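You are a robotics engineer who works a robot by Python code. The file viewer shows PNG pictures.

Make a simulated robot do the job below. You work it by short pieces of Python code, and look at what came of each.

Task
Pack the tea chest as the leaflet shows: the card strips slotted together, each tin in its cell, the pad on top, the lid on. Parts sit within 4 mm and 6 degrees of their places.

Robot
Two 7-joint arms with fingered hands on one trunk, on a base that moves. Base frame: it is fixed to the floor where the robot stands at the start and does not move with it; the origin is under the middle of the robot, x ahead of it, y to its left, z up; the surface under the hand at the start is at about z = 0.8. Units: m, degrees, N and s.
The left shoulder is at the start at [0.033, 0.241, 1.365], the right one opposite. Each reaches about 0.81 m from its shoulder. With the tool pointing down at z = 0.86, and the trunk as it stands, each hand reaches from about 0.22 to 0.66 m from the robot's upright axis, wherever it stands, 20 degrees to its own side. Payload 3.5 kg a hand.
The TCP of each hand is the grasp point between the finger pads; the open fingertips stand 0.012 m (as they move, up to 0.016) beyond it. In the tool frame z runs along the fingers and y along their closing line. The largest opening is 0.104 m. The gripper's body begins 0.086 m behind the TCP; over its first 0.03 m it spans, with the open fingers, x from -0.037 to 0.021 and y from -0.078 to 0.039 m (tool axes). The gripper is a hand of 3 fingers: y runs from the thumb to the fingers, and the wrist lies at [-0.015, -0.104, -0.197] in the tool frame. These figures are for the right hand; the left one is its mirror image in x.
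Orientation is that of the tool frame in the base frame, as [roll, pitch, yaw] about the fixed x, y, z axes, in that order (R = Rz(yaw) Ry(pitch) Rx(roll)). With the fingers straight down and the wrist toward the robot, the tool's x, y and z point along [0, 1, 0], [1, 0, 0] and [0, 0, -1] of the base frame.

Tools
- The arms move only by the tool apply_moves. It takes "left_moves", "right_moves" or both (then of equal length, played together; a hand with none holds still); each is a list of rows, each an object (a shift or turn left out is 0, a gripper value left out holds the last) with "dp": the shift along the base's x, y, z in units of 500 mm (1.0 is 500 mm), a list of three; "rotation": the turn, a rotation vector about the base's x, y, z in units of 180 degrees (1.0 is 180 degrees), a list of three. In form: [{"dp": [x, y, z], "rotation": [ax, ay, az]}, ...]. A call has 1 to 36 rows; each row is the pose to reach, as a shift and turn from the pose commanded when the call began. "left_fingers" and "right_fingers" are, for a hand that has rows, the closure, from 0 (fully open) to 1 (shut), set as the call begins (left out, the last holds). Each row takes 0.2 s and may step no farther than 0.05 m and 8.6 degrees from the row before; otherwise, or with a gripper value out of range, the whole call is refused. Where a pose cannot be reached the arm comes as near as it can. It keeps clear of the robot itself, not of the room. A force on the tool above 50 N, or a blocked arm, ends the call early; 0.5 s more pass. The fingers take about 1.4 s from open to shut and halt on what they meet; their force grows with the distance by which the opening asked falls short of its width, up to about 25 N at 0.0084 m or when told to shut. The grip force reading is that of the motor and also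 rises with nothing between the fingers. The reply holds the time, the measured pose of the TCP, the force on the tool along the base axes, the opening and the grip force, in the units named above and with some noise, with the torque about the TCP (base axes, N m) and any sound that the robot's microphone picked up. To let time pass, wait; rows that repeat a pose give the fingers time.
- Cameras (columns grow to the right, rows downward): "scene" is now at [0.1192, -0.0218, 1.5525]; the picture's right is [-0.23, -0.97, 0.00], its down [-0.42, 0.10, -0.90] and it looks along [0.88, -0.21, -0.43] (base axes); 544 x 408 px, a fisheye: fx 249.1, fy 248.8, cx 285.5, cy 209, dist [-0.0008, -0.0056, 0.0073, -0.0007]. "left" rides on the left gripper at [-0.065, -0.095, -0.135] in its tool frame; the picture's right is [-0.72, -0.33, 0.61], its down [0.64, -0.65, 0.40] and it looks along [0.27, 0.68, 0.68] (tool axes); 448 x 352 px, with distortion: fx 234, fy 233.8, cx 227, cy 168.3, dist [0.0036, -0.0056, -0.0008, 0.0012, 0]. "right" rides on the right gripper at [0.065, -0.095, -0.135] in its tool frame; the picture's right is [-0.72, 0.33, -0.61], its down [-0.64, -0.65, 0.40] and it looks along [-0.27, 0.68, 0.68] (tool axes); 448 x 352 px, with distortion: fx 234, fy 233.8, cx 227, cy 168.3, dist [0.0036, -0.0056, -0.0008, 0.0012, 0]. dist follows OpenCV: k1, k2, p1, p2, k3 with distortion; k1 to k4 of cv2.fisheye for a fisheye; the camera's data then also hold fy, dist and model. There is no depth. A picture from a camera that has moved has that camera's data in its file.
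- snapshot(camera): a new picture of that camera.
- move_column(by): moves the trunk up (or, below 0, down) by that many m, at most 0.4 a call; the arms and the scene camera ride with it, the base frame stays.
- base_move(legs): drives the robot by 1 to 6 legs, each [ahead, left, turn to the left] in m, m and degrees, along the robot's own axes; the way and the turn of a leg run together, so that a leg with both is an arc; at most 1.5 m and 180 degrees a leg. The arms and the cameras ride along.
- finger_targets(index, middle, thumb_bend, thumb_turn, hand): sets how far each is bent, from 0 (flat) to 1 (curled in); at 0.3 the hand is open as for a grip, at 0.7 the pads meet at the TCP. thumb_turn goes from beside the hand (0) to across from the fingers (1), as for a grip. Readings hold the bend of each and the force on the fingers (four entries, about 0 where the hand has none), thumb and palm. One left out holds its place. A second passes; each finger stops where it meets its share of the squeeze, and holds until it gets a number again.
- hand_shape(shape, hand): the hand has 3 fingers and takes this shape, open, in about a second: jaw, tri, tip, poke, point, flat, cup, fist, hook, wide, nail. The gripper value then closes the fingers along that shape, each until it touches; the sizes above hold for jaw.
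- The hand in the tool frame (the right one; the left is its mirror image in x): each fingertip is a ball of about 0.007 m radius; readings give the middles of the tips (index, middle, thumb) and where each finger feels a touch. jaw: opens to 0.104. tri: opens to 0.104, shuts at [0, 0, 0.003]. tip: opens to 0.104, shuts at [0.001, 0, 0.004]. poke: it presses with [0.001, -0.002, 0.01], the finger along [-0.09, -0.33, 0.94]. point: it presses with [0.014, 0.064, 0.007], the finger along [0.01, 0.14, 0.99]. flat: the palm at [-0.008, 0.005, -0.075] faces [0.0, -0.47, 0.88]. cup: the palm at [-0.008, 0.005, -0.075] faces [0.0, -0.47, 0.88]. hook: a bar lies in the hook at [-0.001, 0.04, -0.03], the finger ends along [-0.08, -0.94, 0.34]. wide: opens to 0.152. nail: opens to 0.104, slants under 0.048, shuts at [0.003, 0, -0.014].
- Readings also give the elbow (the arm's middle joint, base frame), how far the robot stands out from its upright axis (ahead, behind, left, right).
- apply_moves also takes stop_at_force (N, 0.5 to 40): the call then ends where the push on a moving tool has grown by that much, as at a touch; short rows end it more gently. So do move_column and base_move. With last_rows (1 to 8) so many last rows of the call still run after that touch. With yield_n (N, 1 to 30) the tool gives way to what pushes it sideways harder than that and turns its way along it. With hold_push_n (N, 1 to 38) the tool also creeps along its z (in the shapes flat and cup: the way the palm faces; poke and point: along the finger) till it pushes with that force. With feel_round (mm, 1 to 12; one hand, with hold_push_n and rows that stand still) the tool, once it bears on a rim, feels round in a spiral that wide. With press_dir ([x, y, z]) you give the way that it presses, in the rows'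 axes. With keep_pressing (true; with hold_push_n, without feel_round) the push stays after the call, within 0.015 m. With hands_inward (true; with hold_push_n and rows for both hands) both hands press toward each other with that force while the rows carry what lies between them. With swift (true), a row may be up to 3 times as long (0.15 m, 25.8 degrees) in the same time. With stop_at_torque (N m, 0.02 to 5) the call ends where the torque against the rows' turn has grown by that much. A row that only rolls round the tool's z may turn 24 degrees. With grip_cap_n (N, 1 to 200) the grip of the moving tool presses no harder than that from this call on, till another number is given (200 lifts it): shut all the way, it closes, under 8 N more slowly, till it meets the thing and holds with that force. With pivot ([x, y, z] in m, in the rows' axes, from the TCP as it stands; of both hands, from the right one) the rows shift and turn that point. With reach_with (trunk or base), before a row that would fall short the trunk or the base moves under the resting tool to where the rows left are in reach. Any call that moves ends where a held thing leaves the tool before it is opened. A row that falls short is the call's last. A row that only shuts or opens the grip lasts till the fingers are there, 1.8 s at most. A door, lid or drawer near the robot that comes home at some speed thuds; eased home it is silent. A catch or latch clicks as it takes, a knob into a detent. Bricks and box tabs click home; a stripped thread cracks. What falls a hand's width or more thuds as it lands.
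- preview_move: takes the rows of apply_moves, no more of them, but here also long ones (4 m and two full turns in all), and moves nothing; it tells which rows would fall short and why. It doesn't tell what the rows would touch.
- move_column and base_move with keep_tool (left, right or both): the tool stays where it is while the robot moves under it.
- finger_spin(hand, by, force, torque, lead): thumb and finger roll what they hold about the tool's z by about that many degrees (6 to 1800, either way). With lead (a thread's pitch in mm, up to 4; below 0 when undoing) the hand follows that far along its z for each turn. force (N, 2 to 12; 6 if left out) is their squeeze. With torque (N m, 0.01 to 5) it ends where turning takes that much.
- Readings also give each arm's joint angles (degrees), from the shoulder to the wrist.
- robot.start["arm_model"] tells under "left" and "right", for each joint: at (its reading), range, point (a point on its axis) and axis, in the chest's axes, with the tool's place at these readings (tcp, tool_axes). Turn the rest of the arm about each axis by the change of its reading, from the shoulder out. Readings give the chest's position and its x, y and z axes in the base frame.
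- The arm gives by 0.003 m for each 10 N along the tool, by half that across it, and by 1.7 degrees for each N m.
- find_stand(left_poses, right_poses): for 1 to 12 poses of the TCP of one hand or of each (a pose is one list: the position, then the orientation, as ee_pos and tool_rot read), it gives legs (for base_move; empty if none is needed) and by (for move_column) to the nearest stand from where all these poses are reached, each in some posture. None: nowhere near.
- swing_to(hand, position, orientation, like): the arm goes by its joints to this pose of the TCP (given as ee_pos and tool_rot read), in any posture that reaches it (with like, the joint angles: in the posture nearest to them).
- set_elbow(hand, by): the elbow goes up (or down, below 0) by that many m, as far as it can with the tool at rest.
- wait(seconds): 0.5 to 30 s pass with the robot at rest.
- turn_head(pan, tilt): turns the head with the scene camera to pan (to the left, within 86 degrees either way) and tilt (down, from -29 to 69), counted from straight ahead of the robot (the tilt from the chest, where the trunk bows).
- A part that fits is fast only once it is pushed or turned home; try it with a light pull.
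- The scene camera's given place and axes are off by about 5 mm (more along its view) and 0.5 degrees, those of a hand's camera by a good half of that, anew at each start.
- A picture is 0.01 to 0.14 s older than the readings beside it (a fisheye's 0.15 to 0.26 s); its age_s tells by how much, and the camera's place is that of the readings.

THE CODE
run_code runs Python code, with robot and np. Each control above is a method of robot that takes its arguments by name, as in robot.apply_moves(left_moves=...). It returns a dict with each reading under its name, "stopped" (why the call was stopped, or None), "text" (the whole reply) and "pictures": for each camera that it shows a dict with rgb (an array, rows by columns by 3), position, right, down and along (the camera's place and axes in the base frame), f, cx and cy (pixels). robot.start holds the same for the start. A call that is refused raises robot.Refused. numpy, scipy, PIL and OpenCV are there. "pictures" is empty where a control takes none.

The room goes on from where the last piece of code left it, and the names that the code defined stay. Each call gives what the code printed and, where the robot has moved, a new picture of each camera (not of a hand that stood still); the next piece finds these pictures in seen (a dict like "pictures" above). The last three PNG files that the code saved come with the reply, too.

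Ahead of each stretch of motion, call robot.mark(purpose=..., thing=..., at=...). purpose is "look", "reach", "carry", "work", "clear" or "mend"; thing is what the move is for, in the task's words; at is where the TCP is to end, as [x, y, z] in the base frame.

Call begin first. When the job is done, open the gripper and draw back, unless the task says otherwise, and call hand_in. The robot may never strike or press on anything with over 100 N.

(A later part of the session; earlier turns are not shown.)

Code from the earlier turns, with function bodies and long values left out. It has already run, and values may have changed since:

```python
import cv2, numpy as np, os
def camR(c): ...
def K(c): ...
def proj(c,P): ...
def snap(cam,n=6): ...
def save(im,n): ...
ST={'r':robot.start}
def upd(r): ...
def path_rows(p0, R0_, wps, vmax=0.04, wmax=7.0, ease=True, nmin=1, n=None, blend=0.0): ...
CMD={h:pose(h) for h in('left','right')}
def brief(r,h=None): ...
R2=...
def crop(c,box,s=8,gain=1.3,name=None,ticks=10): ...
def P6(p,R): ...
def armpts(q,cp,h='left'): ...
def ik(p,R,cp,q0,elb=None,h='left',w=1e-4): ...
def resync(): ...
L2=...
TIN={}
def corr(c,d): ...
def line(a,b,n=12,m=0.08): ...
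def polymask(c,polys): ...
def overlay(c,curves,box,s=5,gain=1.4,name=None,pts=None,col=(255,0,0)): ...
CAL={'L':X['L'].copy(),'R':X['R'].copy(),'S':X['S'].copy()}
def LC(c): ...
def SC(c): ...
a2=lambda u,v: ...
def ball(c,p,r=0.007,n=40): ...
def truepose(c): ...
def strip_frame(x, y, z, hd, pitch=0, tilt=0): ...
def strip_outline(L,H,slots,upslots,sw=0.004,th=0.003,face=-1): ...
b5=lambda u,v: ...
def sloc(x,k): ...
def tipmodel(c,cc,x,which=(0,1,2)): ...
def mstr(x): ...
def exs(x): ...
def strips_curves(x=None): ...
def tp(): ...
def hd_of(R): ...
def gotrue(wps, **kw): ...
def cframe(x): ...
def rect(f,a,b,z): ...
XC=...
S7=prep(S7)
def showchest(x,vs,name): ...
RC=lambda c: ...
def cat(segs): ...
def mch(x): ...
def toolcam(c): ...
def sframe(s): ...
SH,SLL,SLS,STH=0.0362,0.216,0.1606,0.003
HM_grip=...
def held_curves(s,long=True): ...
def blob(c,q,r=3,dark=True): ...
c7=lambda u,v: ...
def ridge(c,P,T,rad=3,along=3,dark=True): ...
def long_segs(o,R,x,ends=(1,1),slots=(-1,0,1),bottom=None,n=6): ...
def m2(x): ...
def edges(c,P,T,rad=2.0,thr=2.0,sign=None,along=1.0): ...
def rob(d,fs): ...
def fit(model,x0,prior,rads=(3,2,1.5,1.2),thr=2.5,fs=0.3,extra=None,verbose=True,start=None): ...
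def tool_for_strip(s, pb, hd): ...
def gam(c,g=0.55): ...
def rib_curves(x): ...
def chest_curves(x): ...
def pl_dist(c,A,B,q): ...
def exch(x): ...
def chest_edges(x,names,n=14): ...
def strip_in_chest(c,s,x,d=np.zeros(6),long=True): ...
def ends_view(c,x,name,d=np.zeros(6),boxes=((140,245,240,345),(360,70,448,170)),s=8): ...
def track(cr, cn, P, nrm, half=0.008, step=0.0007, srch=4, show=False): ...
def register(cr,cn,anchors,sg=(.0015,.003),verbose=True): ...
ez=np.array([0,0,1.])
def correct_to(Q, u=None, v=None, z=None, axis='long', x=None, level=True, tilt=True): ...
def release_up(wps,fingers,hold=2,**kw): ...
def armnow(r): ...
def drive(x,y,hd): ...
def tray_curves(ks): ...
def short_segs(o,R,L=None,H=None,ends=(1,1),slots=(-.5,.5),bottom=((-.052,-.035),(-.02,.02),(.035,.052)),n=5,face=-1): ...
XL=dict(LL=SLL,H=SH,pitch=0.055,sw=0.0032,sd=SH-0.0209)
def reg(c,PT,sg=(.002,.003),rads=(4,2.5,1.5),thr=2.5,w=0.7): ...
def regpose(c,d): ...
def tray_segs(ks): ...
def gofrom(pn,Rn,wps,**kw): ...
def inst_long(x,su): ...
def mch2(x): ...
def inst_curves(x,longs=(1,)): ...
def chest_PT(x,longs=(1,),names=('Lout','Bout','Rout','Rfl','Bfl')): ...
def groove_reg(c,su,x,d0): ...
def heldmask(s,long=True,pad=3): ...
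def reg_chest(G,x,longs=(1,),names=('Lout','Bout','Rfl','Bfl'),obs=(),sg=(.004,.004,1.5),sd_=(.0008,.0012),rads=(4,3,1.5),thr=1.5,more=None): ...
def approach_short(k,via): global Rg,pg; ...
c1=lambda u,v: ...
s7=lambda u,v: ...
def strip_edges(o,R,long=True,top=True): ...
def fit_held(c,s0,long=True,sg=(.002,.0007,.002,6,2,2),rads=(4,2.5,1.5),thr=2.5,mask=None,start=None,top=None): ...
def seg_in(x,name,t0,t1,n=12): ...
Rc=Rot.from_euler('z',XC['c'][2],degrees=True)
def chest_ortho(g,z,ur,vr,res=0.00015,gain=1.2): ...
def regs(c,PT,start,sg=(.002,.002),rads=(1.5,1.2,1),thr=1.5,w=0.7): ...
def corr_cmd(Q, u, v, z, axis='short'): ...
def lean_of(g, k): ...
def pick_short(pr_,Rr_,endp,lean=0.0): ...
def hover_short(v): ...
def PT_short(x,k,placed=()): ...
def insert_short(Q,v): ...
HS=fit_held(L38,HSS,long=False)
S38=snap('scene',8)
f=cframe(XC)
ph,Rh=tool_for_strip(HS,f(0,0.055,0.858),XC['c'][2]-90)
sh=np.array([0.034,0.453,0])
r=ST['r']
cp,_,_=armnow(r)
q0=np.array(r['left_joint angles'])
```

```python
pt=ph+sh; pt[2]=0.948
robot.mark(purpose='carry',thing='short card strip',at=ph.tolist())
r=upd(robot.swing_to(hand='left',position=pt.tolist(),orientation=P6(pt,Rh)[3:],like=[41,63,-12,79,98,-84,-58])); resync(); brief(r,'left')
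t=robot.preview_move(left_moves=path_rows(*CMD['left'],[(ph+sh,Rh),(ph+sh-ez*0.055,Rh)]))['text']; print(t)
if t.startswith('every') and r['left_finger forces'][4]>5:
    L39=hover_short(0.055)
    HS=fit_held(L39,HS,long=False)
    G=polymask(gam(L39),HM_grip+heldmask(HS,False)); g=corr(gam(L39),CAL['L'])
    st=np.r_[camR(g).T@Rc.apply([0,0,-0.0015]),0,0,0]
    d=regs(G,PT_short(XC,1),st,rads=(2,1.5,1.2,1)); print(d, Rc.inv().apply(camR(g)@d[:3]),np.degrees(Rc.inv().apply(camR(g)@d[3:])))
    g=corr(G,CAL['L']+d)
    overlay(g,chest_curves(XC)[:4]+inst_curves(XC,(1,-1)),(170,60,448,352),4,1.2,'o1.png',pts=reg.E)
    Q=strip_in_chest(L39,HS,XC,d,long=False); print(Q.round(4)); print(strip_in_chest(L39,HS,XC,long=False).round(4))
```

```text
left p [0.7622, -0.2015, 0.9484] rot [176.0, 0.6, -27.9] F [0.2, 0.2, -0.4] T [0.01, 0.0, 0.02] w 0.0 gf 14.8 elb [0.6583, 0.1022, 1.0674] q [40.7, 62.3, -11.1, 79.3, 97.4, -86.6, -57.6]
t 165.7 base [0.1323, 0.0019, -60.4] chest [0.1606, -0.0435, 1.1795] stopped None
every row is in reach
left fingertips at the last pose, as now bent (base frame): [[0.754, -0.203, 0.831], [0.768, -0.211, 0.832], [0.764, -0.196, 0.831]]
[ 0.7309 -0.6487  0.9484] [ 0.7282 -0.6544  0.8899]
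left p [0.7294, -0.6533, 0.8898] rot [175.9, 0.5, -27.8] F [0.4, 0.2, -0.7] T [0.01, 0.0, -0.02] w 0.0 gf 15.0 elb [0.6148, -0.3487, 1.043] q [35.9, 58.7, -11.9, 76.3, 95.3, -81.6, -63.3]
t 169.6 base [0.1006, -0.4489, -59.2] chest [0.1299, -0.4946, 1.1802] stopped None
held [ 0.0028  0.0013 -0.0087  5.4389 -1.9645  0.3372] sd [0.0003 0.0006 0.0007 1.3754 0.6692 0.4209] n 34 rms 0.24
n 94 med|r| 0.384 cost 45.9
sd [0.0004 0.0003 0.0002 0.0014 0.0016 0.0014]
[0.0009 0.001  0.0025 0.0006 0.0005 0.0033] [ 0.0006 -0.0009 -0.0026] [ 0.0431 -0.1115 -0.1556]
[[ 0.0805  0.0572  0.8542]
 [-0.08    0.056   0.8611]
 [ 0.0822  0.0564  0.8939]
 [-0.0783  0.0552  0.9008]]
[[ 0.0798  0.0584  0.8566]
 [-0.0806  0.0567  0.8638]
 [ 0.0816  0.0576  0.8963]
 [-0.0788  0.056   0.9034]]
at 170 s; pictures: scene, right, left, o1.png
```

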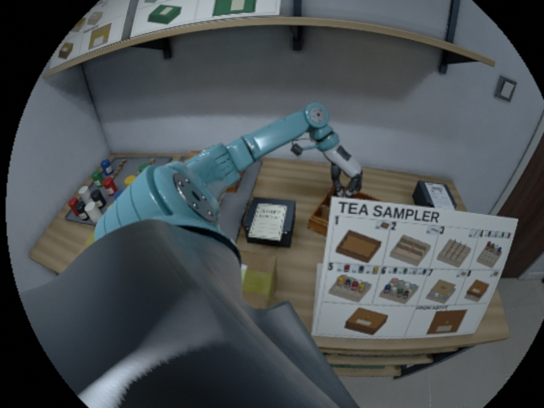

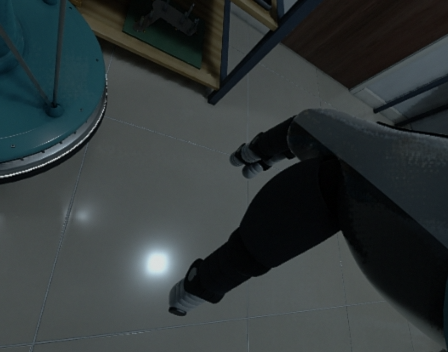

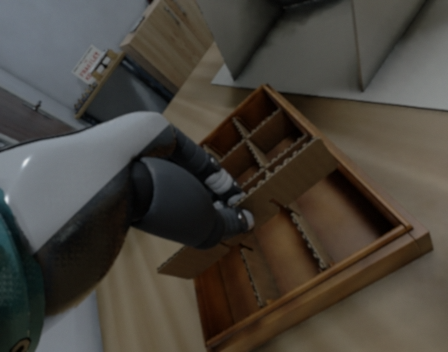

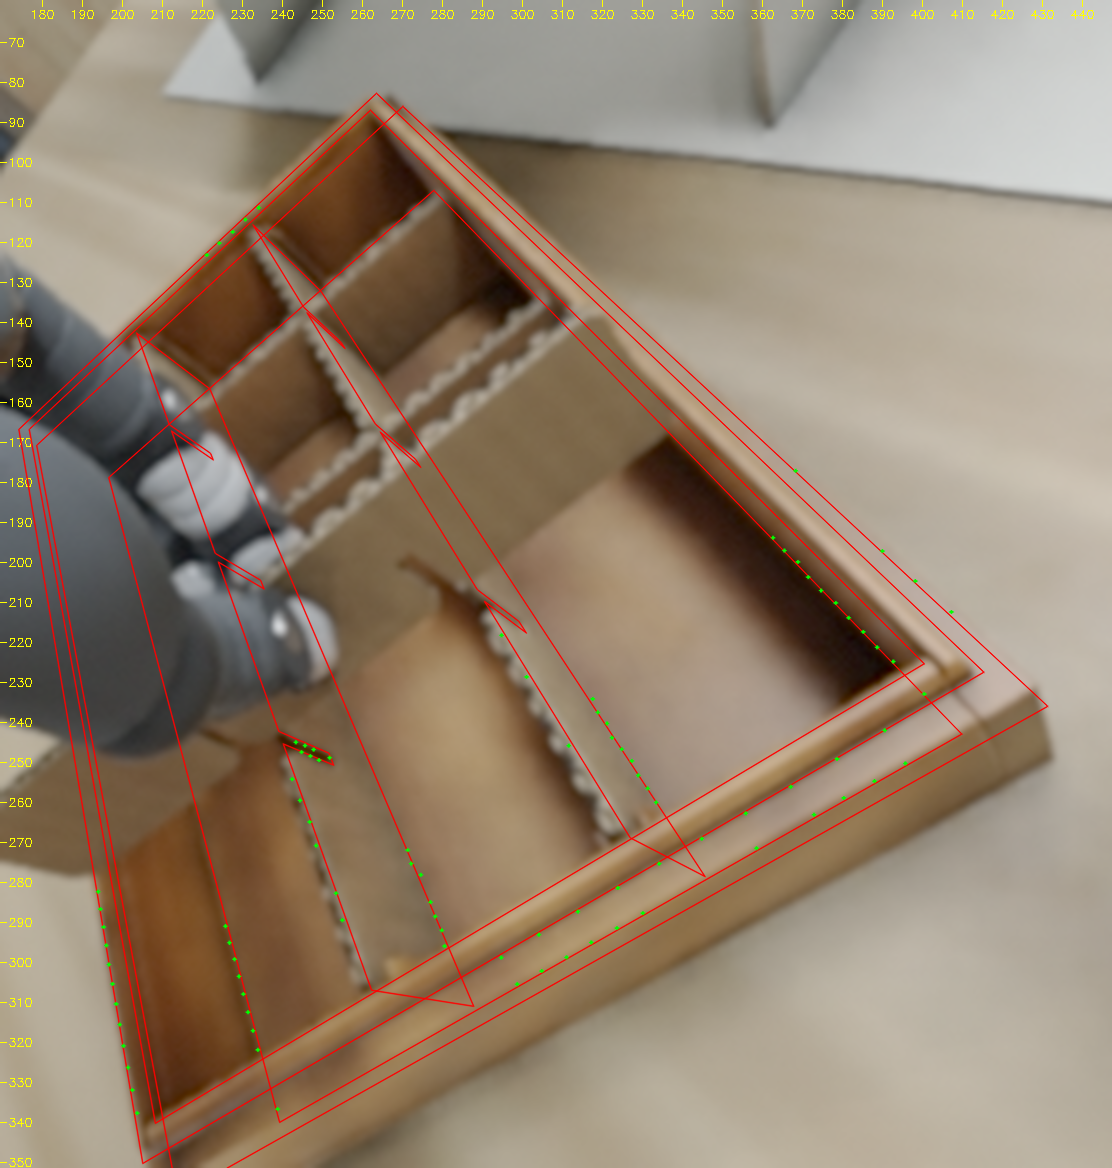

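```python
def PT_short1(x):
    k=1; v0=0.065
    segs=[seg_in(x,'Bout',v0-0.005,v0+0.04),seg_in(x,'Bfl',v0,v0+0.025,8),seg_in(x,'Rout',-0.075,-0.01),seg_in(x,'Ffl',v0-0.01,0.09),seg_in(x,'Fsh',v0,0.11,6),seg_in(x,'Lin',-0.075,-0.04,6),seg_in(x,'Lin',-0.015,0.005,4)]
    for su in(1,-1):
        o,R=inst_long(x,su); segs+=long_segs(o,R,XL,(0,0),[1] if su>0 else (),[(v0,0.09)])
        segs.append(line(o+R.apply([-STH/2,v0,0]),o+R.apply([-STH/2,v0+0.035,0]),8,0))
    return cat(segs)
g=corr(gam(L39),CAL['L'])
d=regs(G,PT_short1(XC),st,rads=(2,1.5,1.2,1)); print(d, Rc.inv().apply(camR(g)@d[:3]),np.degrees(Rc.inv().apply(camR(g)@d[3:])))
g=corr(G,CAL['L']+d)
overlay(g,chest_curves(XC)[:4]+inst_curves(XC,(1,-1)),(170,60,448,352),4,1.2,'o1.png',pts=reg.E)
HS=fit_held(L39,HS,long=False,sg=(.003,.0007,.002,6,4,3))
Q=strip_in_chest(L39,HS,XC,d,long=False); print(Q.round(4))
tc=toolcam(gam(L39))
a=overlay(tc,held_curves(HS,False),(260,125,360,225),7,1.3,pts=fit_held.E); b=overlay(tc,held_curves(HS,False),(145,200,245,300),7,1.3,pts=fit_held.E); save(np.hstack([b,a]),'o2.png')
```

```text
n 84 med|r| 0.283 cost 36.1
sd [0.0004 0.0003 0.0002 0.0014 0.0016 0.0014]
[ 0.0011  0.0014  0.0024  0.0026 -0.0018  0.001 ] [ 0.0007 -0.0006 -0.0029] [-0.1592 -0.0648 -0.0823]
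held [ 0.0022  0.0006 -0.0094  5.0345 -0.1449 -0.9005] sd [0.0001 0.0004 0.0006 0.8044 0.3355 0.1742] n 43 rms 0.31
[[ 0.0812  0.0593  0.8573]
 [-0.0794  0.0543  0.8593]
 [ 0.0817  0.059   0.8969]
 [-0.0788  0.054   0.899 ]]
at 170 s; pictures: o1.png, o2.png
```

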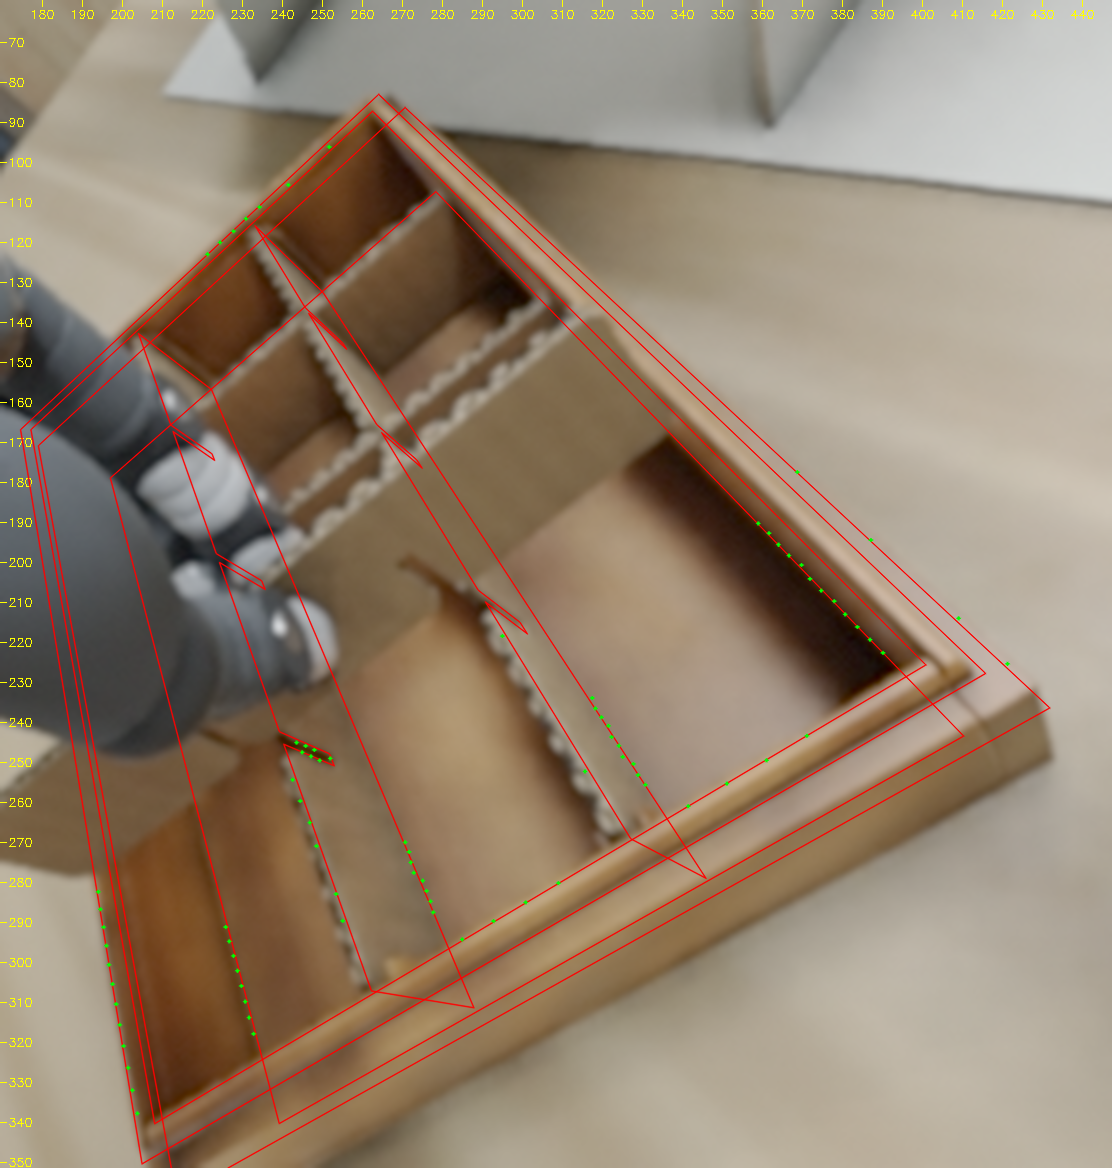

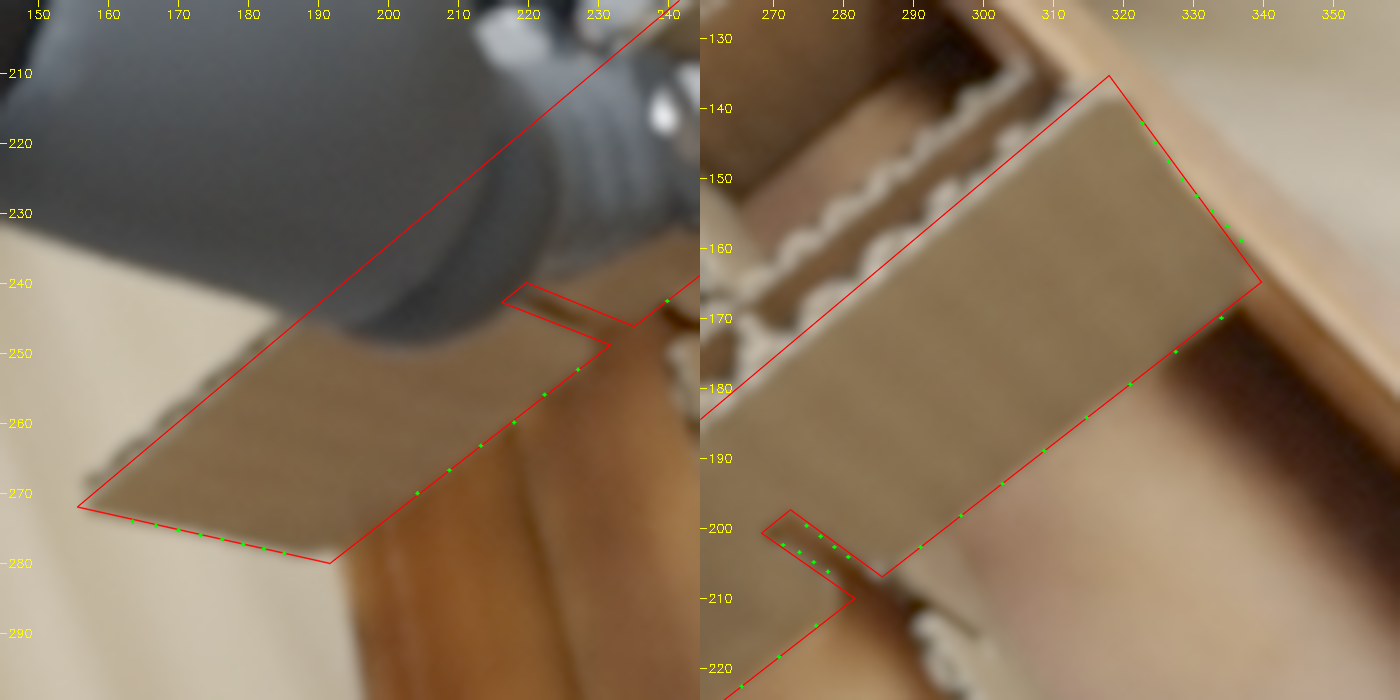

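```python
for s0 in([0.0013,0.0012,-0.008,4.3,0.4,-0.8],):
    H2=fit_held(L39,s0,long=False,sg=(.002,.0007,.002,3,1,2),top='front',rads=(2.5,1.5,1.2))
    Q2=strip_in_chest(L39,H2,XC,d,long=False); print(Q2.round(4))
    H3=fit_held(L39,s0,long=False,sg=(.002,.0007,.002,3,1,2),rads=(2.5,1.5,1.2))
    Q3=strip_in_chest(L39,H3,XC,d,long=False); print(Q3.round(4))
a=overlay(tc,held_curves(H2,False),(260,125,360,225),7,1.3); b=overlay(tc,held_curves(H2,False),(145,200,245,300),7,1.3); save(np.hstack([b,a]),'o2.png')
```

```text
held [ 0.0021  0.0004 -0.0082  3.7284  0.2836 -1.1058] sd [0.0001 0.0003 0.0004 0.2896 0.3098 0.1709] n 42 rms 0.3
[[ 0.0814  0.0589  0.8566]
 [-0.0791  0.0533  0.8575]
 [ 0.0816  0.0594  0.8963]
 [-0.0789  0.0538  0.8972]]
held [ 0.0021  0.0007 -0.0088  4.6262  0.1717 -1.0573] sd [0.0001 0.0004 0.0006 0.7798 0.3333 0.1732] n 42 rms 0.27
[[ 0.0813  0.0592  0.8571]
 [-0.0792  0.0537  0.8583]
 [ 0.0816  0.0591  0.8968]
 [-0.0789  0.0536  0.898 ]]
at 170 s; pictures: o2.png
```

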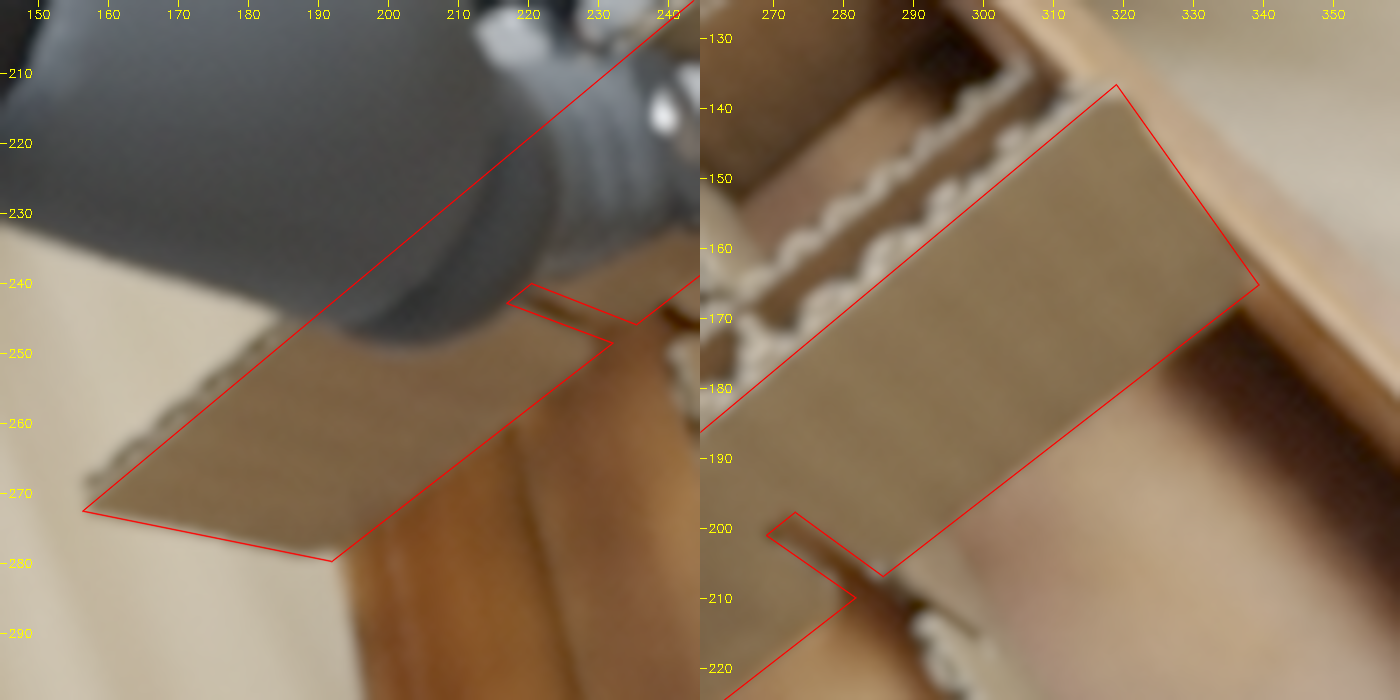

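```python
Q=(Q2+Q3)/2; HS=(H2+H3)/2
L40=insert_short(Q,0.055)
```

```text
corr [-0.0011 -0.0013 -0.0024] [ 0.31 -0.36 -1.98]
left p [0.7267, -0.655, 0.8402] rot [176.0, 0.2, -30.0] F [0.0, 0.2, 1.5] T [-0.01, -0.01, -0.01] w 0.0 gf 14.9 elb [0.6081, -0.3563, 1.0244] q [34.0, 54.9, -13.2, 71.5, 93.4, -79.1, -70.5]
t 174.2 base [0.1006, -0.4489, -59.2] chest [0.1297, -0.4946, 1.1802] stopped stopped in row 20 (left hand): the force on the tool changed by as much as was asked; the commanded pose now lies on the row's line, as far along as the tool got
20 went [-0.0003 -0.      0.0474] to floor 0.04530000000000001
at 174 s; pictures: scene, left, o1.png
```

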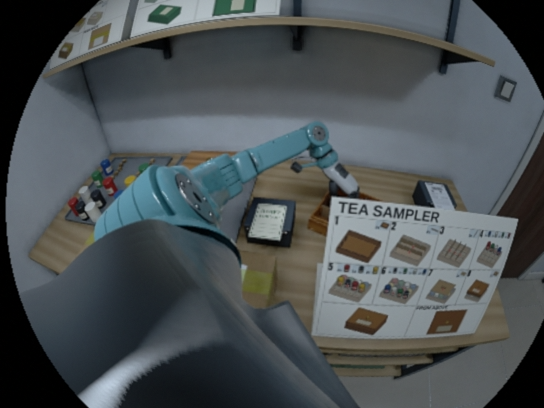

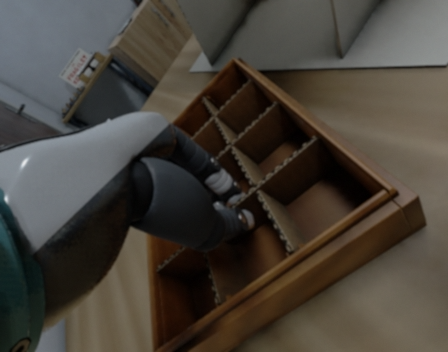

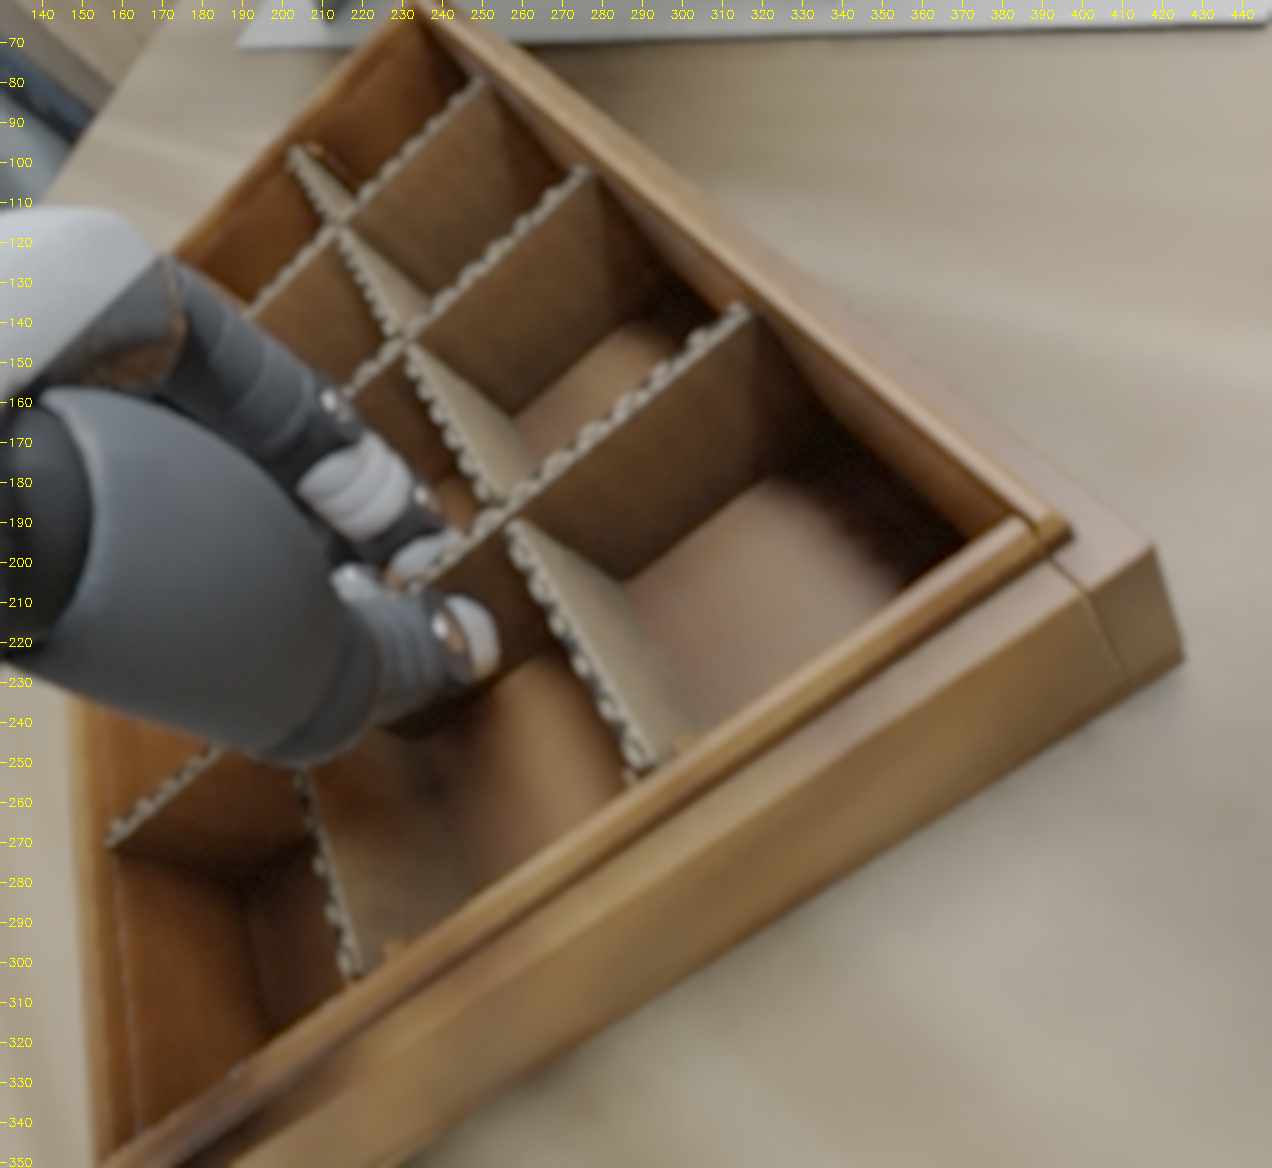

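```python
PICS={k:v for k,v in globals().items() if isinstance(v,dict) and 'rgb' in v and 'position' in v and k[0] in 'LSR' and k[1:2].isdigit()}
TR=0.02285
def unwrap(c,xy,z0=0.804,z1=0.865,nx=360,nz=60):
    az=np.radians(np.linspace(0,360,nx,endpoint=False)); zz=np.linspace(z1,z0,nz)
    P=np.stack([xy[0]+0.0222*np.cos(az)[None,:]+0*zz[:,None],xy[1]+0.0222*np.sin(az)[None,:]+0*zz[:,None],zz[:,None]+0*az[None,:]],-1)
    q=np.nan_to_num(proj(c,P.reshape(-1,3)),nan=-10).reshape(nz,nx,2).astype(np.float32)
    src=c.get('flt',c['rgb']).astype(np.float32); src=255*(np.clip(src,0,255)/255)**0.6
    im=cv2.remap(src,q[...,0],q[...,1],cv2.INTER_CUBIC)
    V=c['position']-P; V/=np.linalg.norm(V[...,:2],axis=-1,keepdims=True); fac=V[...,0]*np.cos(az)+V[...,1]*np.sin(az)
    im[fac<0.1]=0; return np.clip(im,0,255).astype(np.uint8)
views=['L2','L3','L37','L5','L16','S3','S38']
rows=[]
for k,xy in TIN.items():
    ims=[]
    for v in views:
        c=PICS[v]; c=LC(c) if v[0]=='L' else SC(c)
        ims.append(unwrap(c,xy,nx=200,nz=60))
    row=np.hstack([np.pad(i,((2,2),(2,2),(0,0)),constant_values=255) for i in ims]); row=np.ascontiguousarray(row); cv2.putText(row,k,(4,14),0,0.5,(255,255,0),1); rows.append(row)
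save(np.vstack(rows),'o1.png')
crop(gam(LC(L2)),(0,0,448,352),3,1.1,'o2.png'); crop(gam(S38),(150,140,300,270),8,1.1,'o3.png');
```

```text
at 174 s; pictures: o1.png, o2.png, o3.png
```

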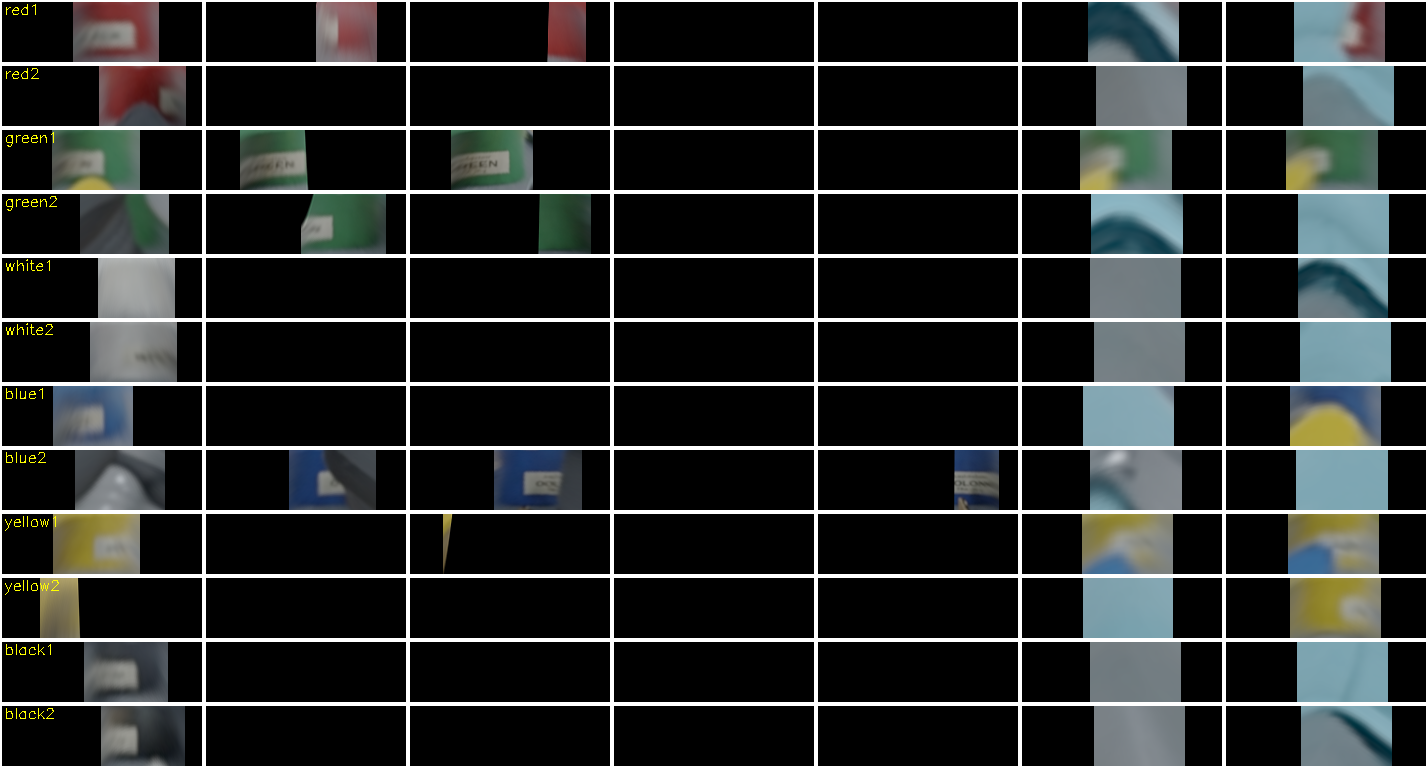

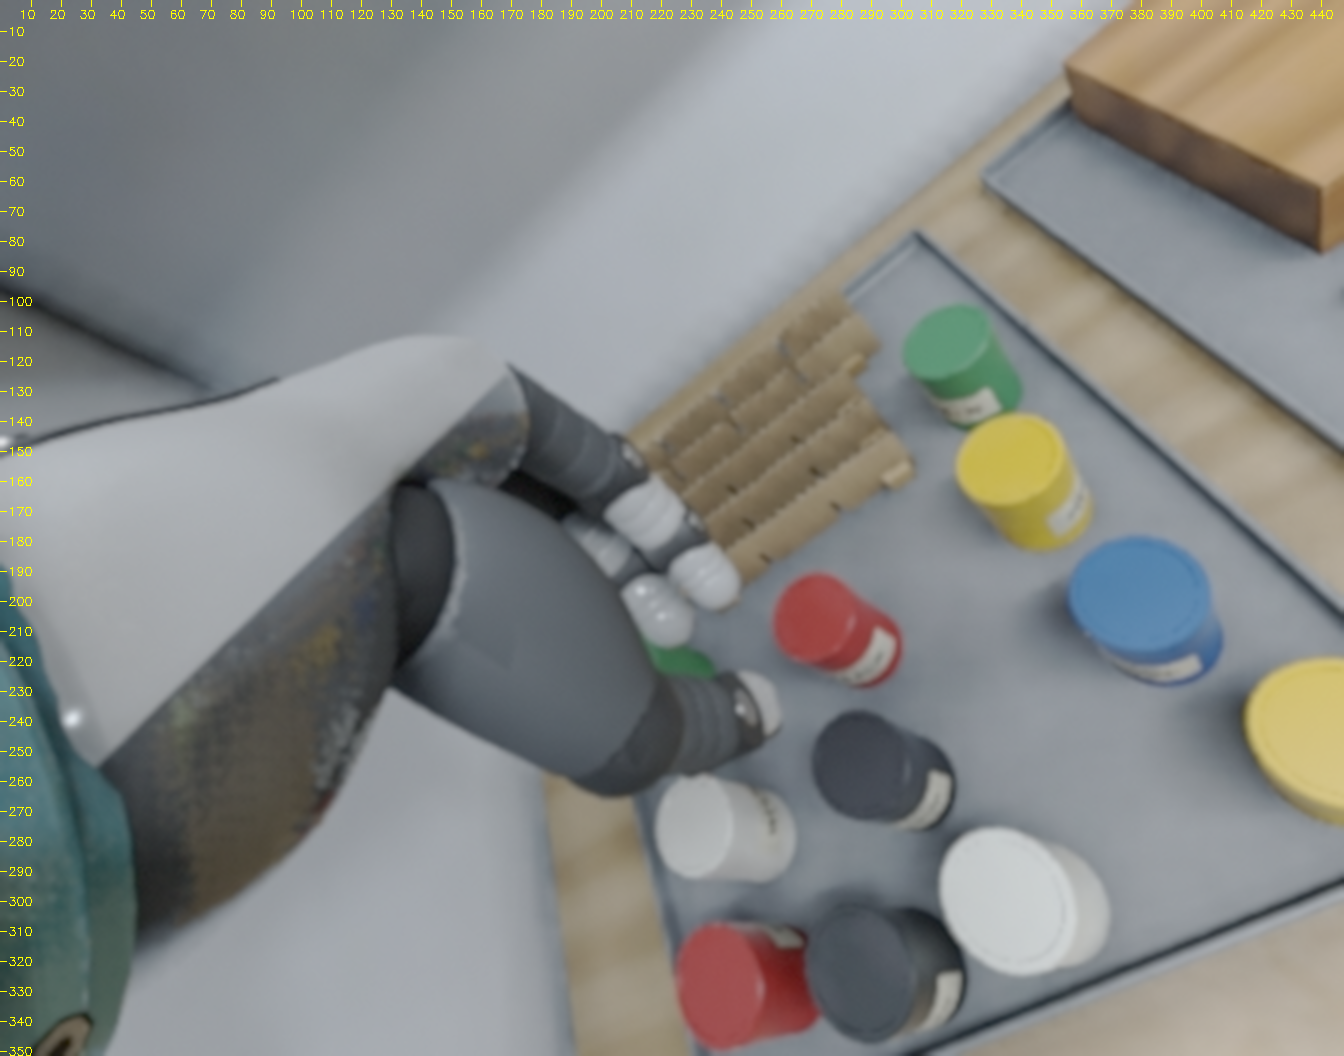

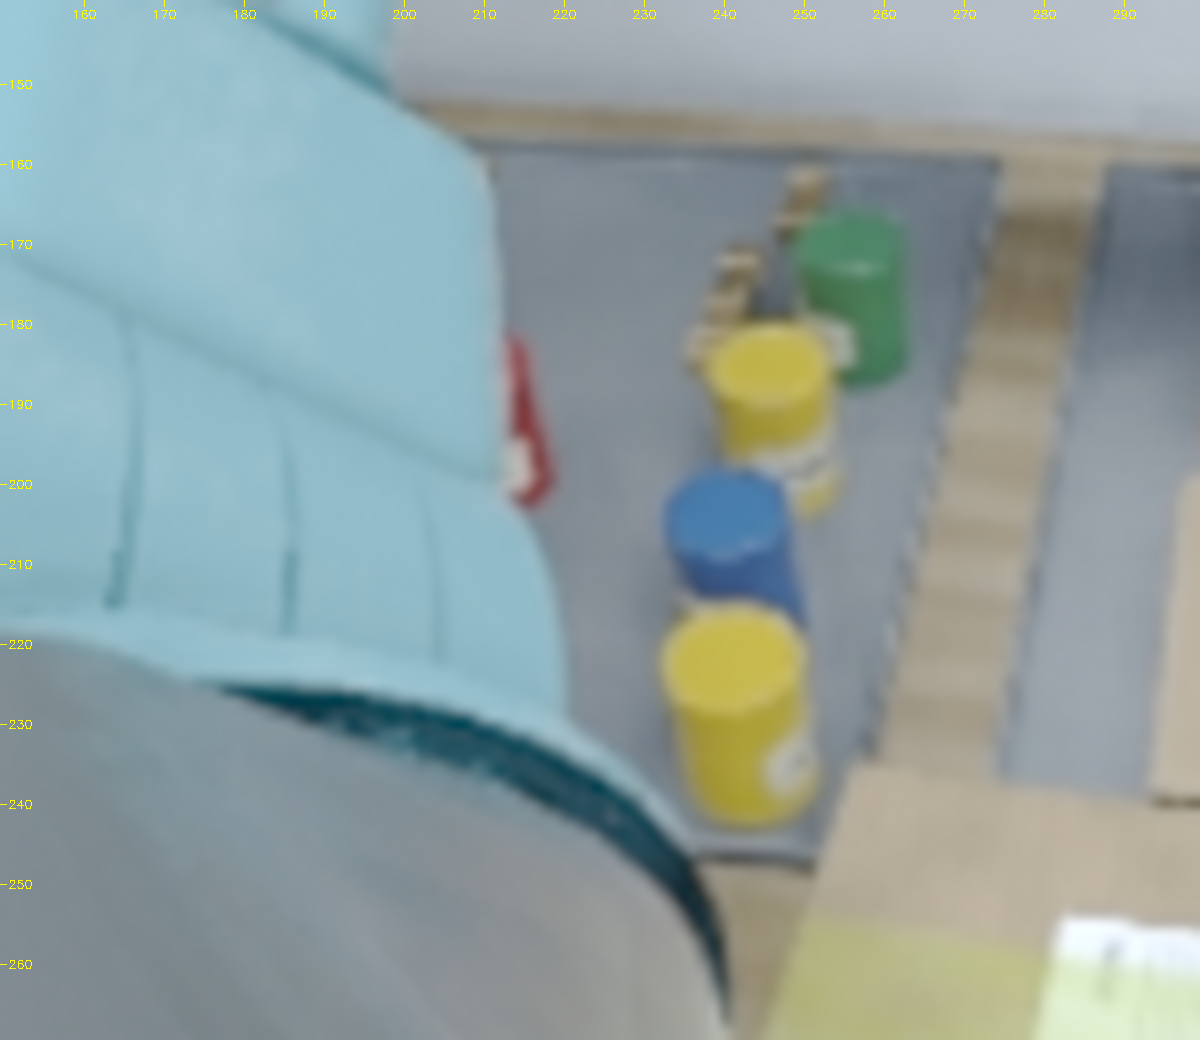

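```python
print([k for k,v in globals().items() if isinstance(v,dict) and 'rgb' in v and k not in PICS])
crop(gam(R2,0.8),(0,0,448,352),3,1.1,'o1.png'); crop(gam(S7,0.9),(305,190,525,345),6,1.0,'o2.png');
import glob; print(sorted(glob.glob('*.png')))
```

```text
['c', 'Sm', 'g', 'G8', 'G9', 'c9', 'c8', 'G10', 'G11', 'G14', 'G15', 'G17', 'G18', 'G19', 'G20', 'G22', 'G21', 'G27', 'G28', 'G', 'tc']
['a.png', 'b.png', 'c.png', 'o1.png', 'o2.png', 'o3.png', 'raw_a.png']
at 174 s; pictures: o1.png, o2.png
```

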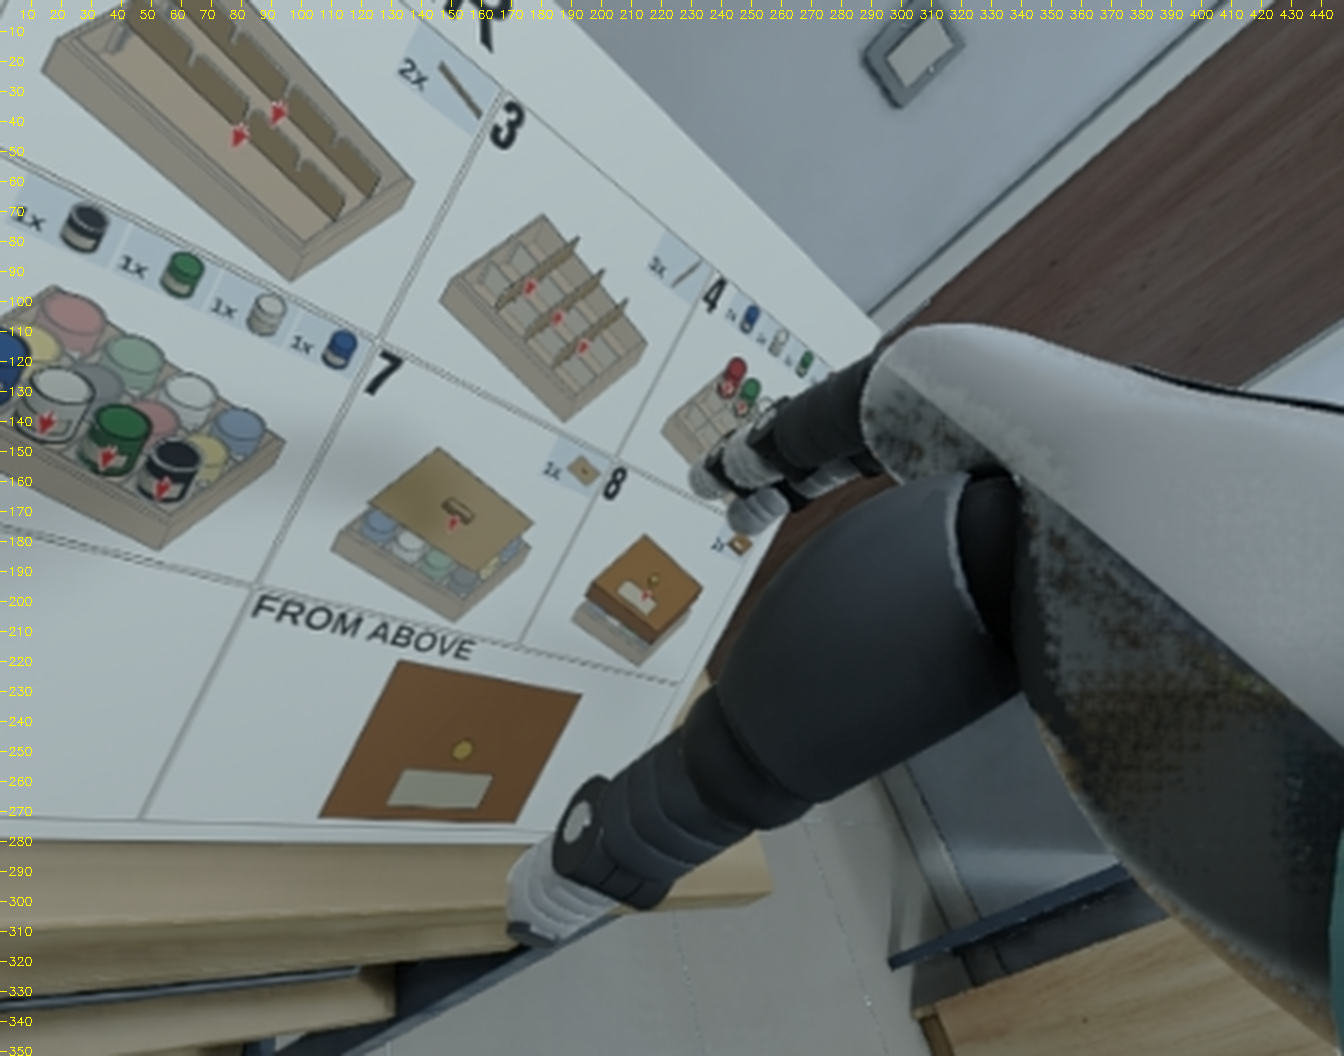

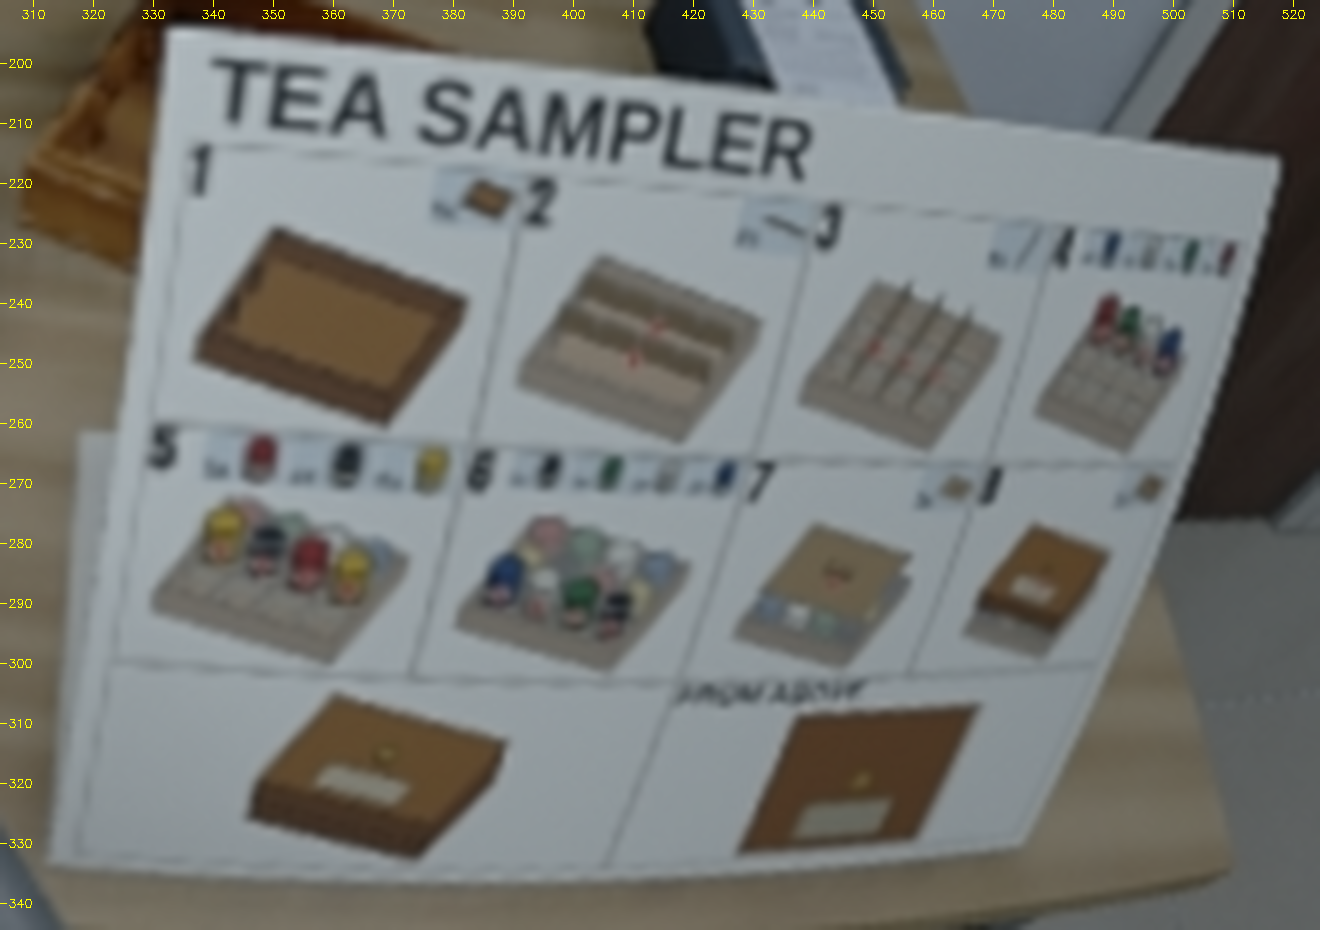

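```python
crop(gam(R2,0.8),(0,60,125,175),11,1.1,'o1.png');
```

```text
at 174 s; pictures: o1.png
```

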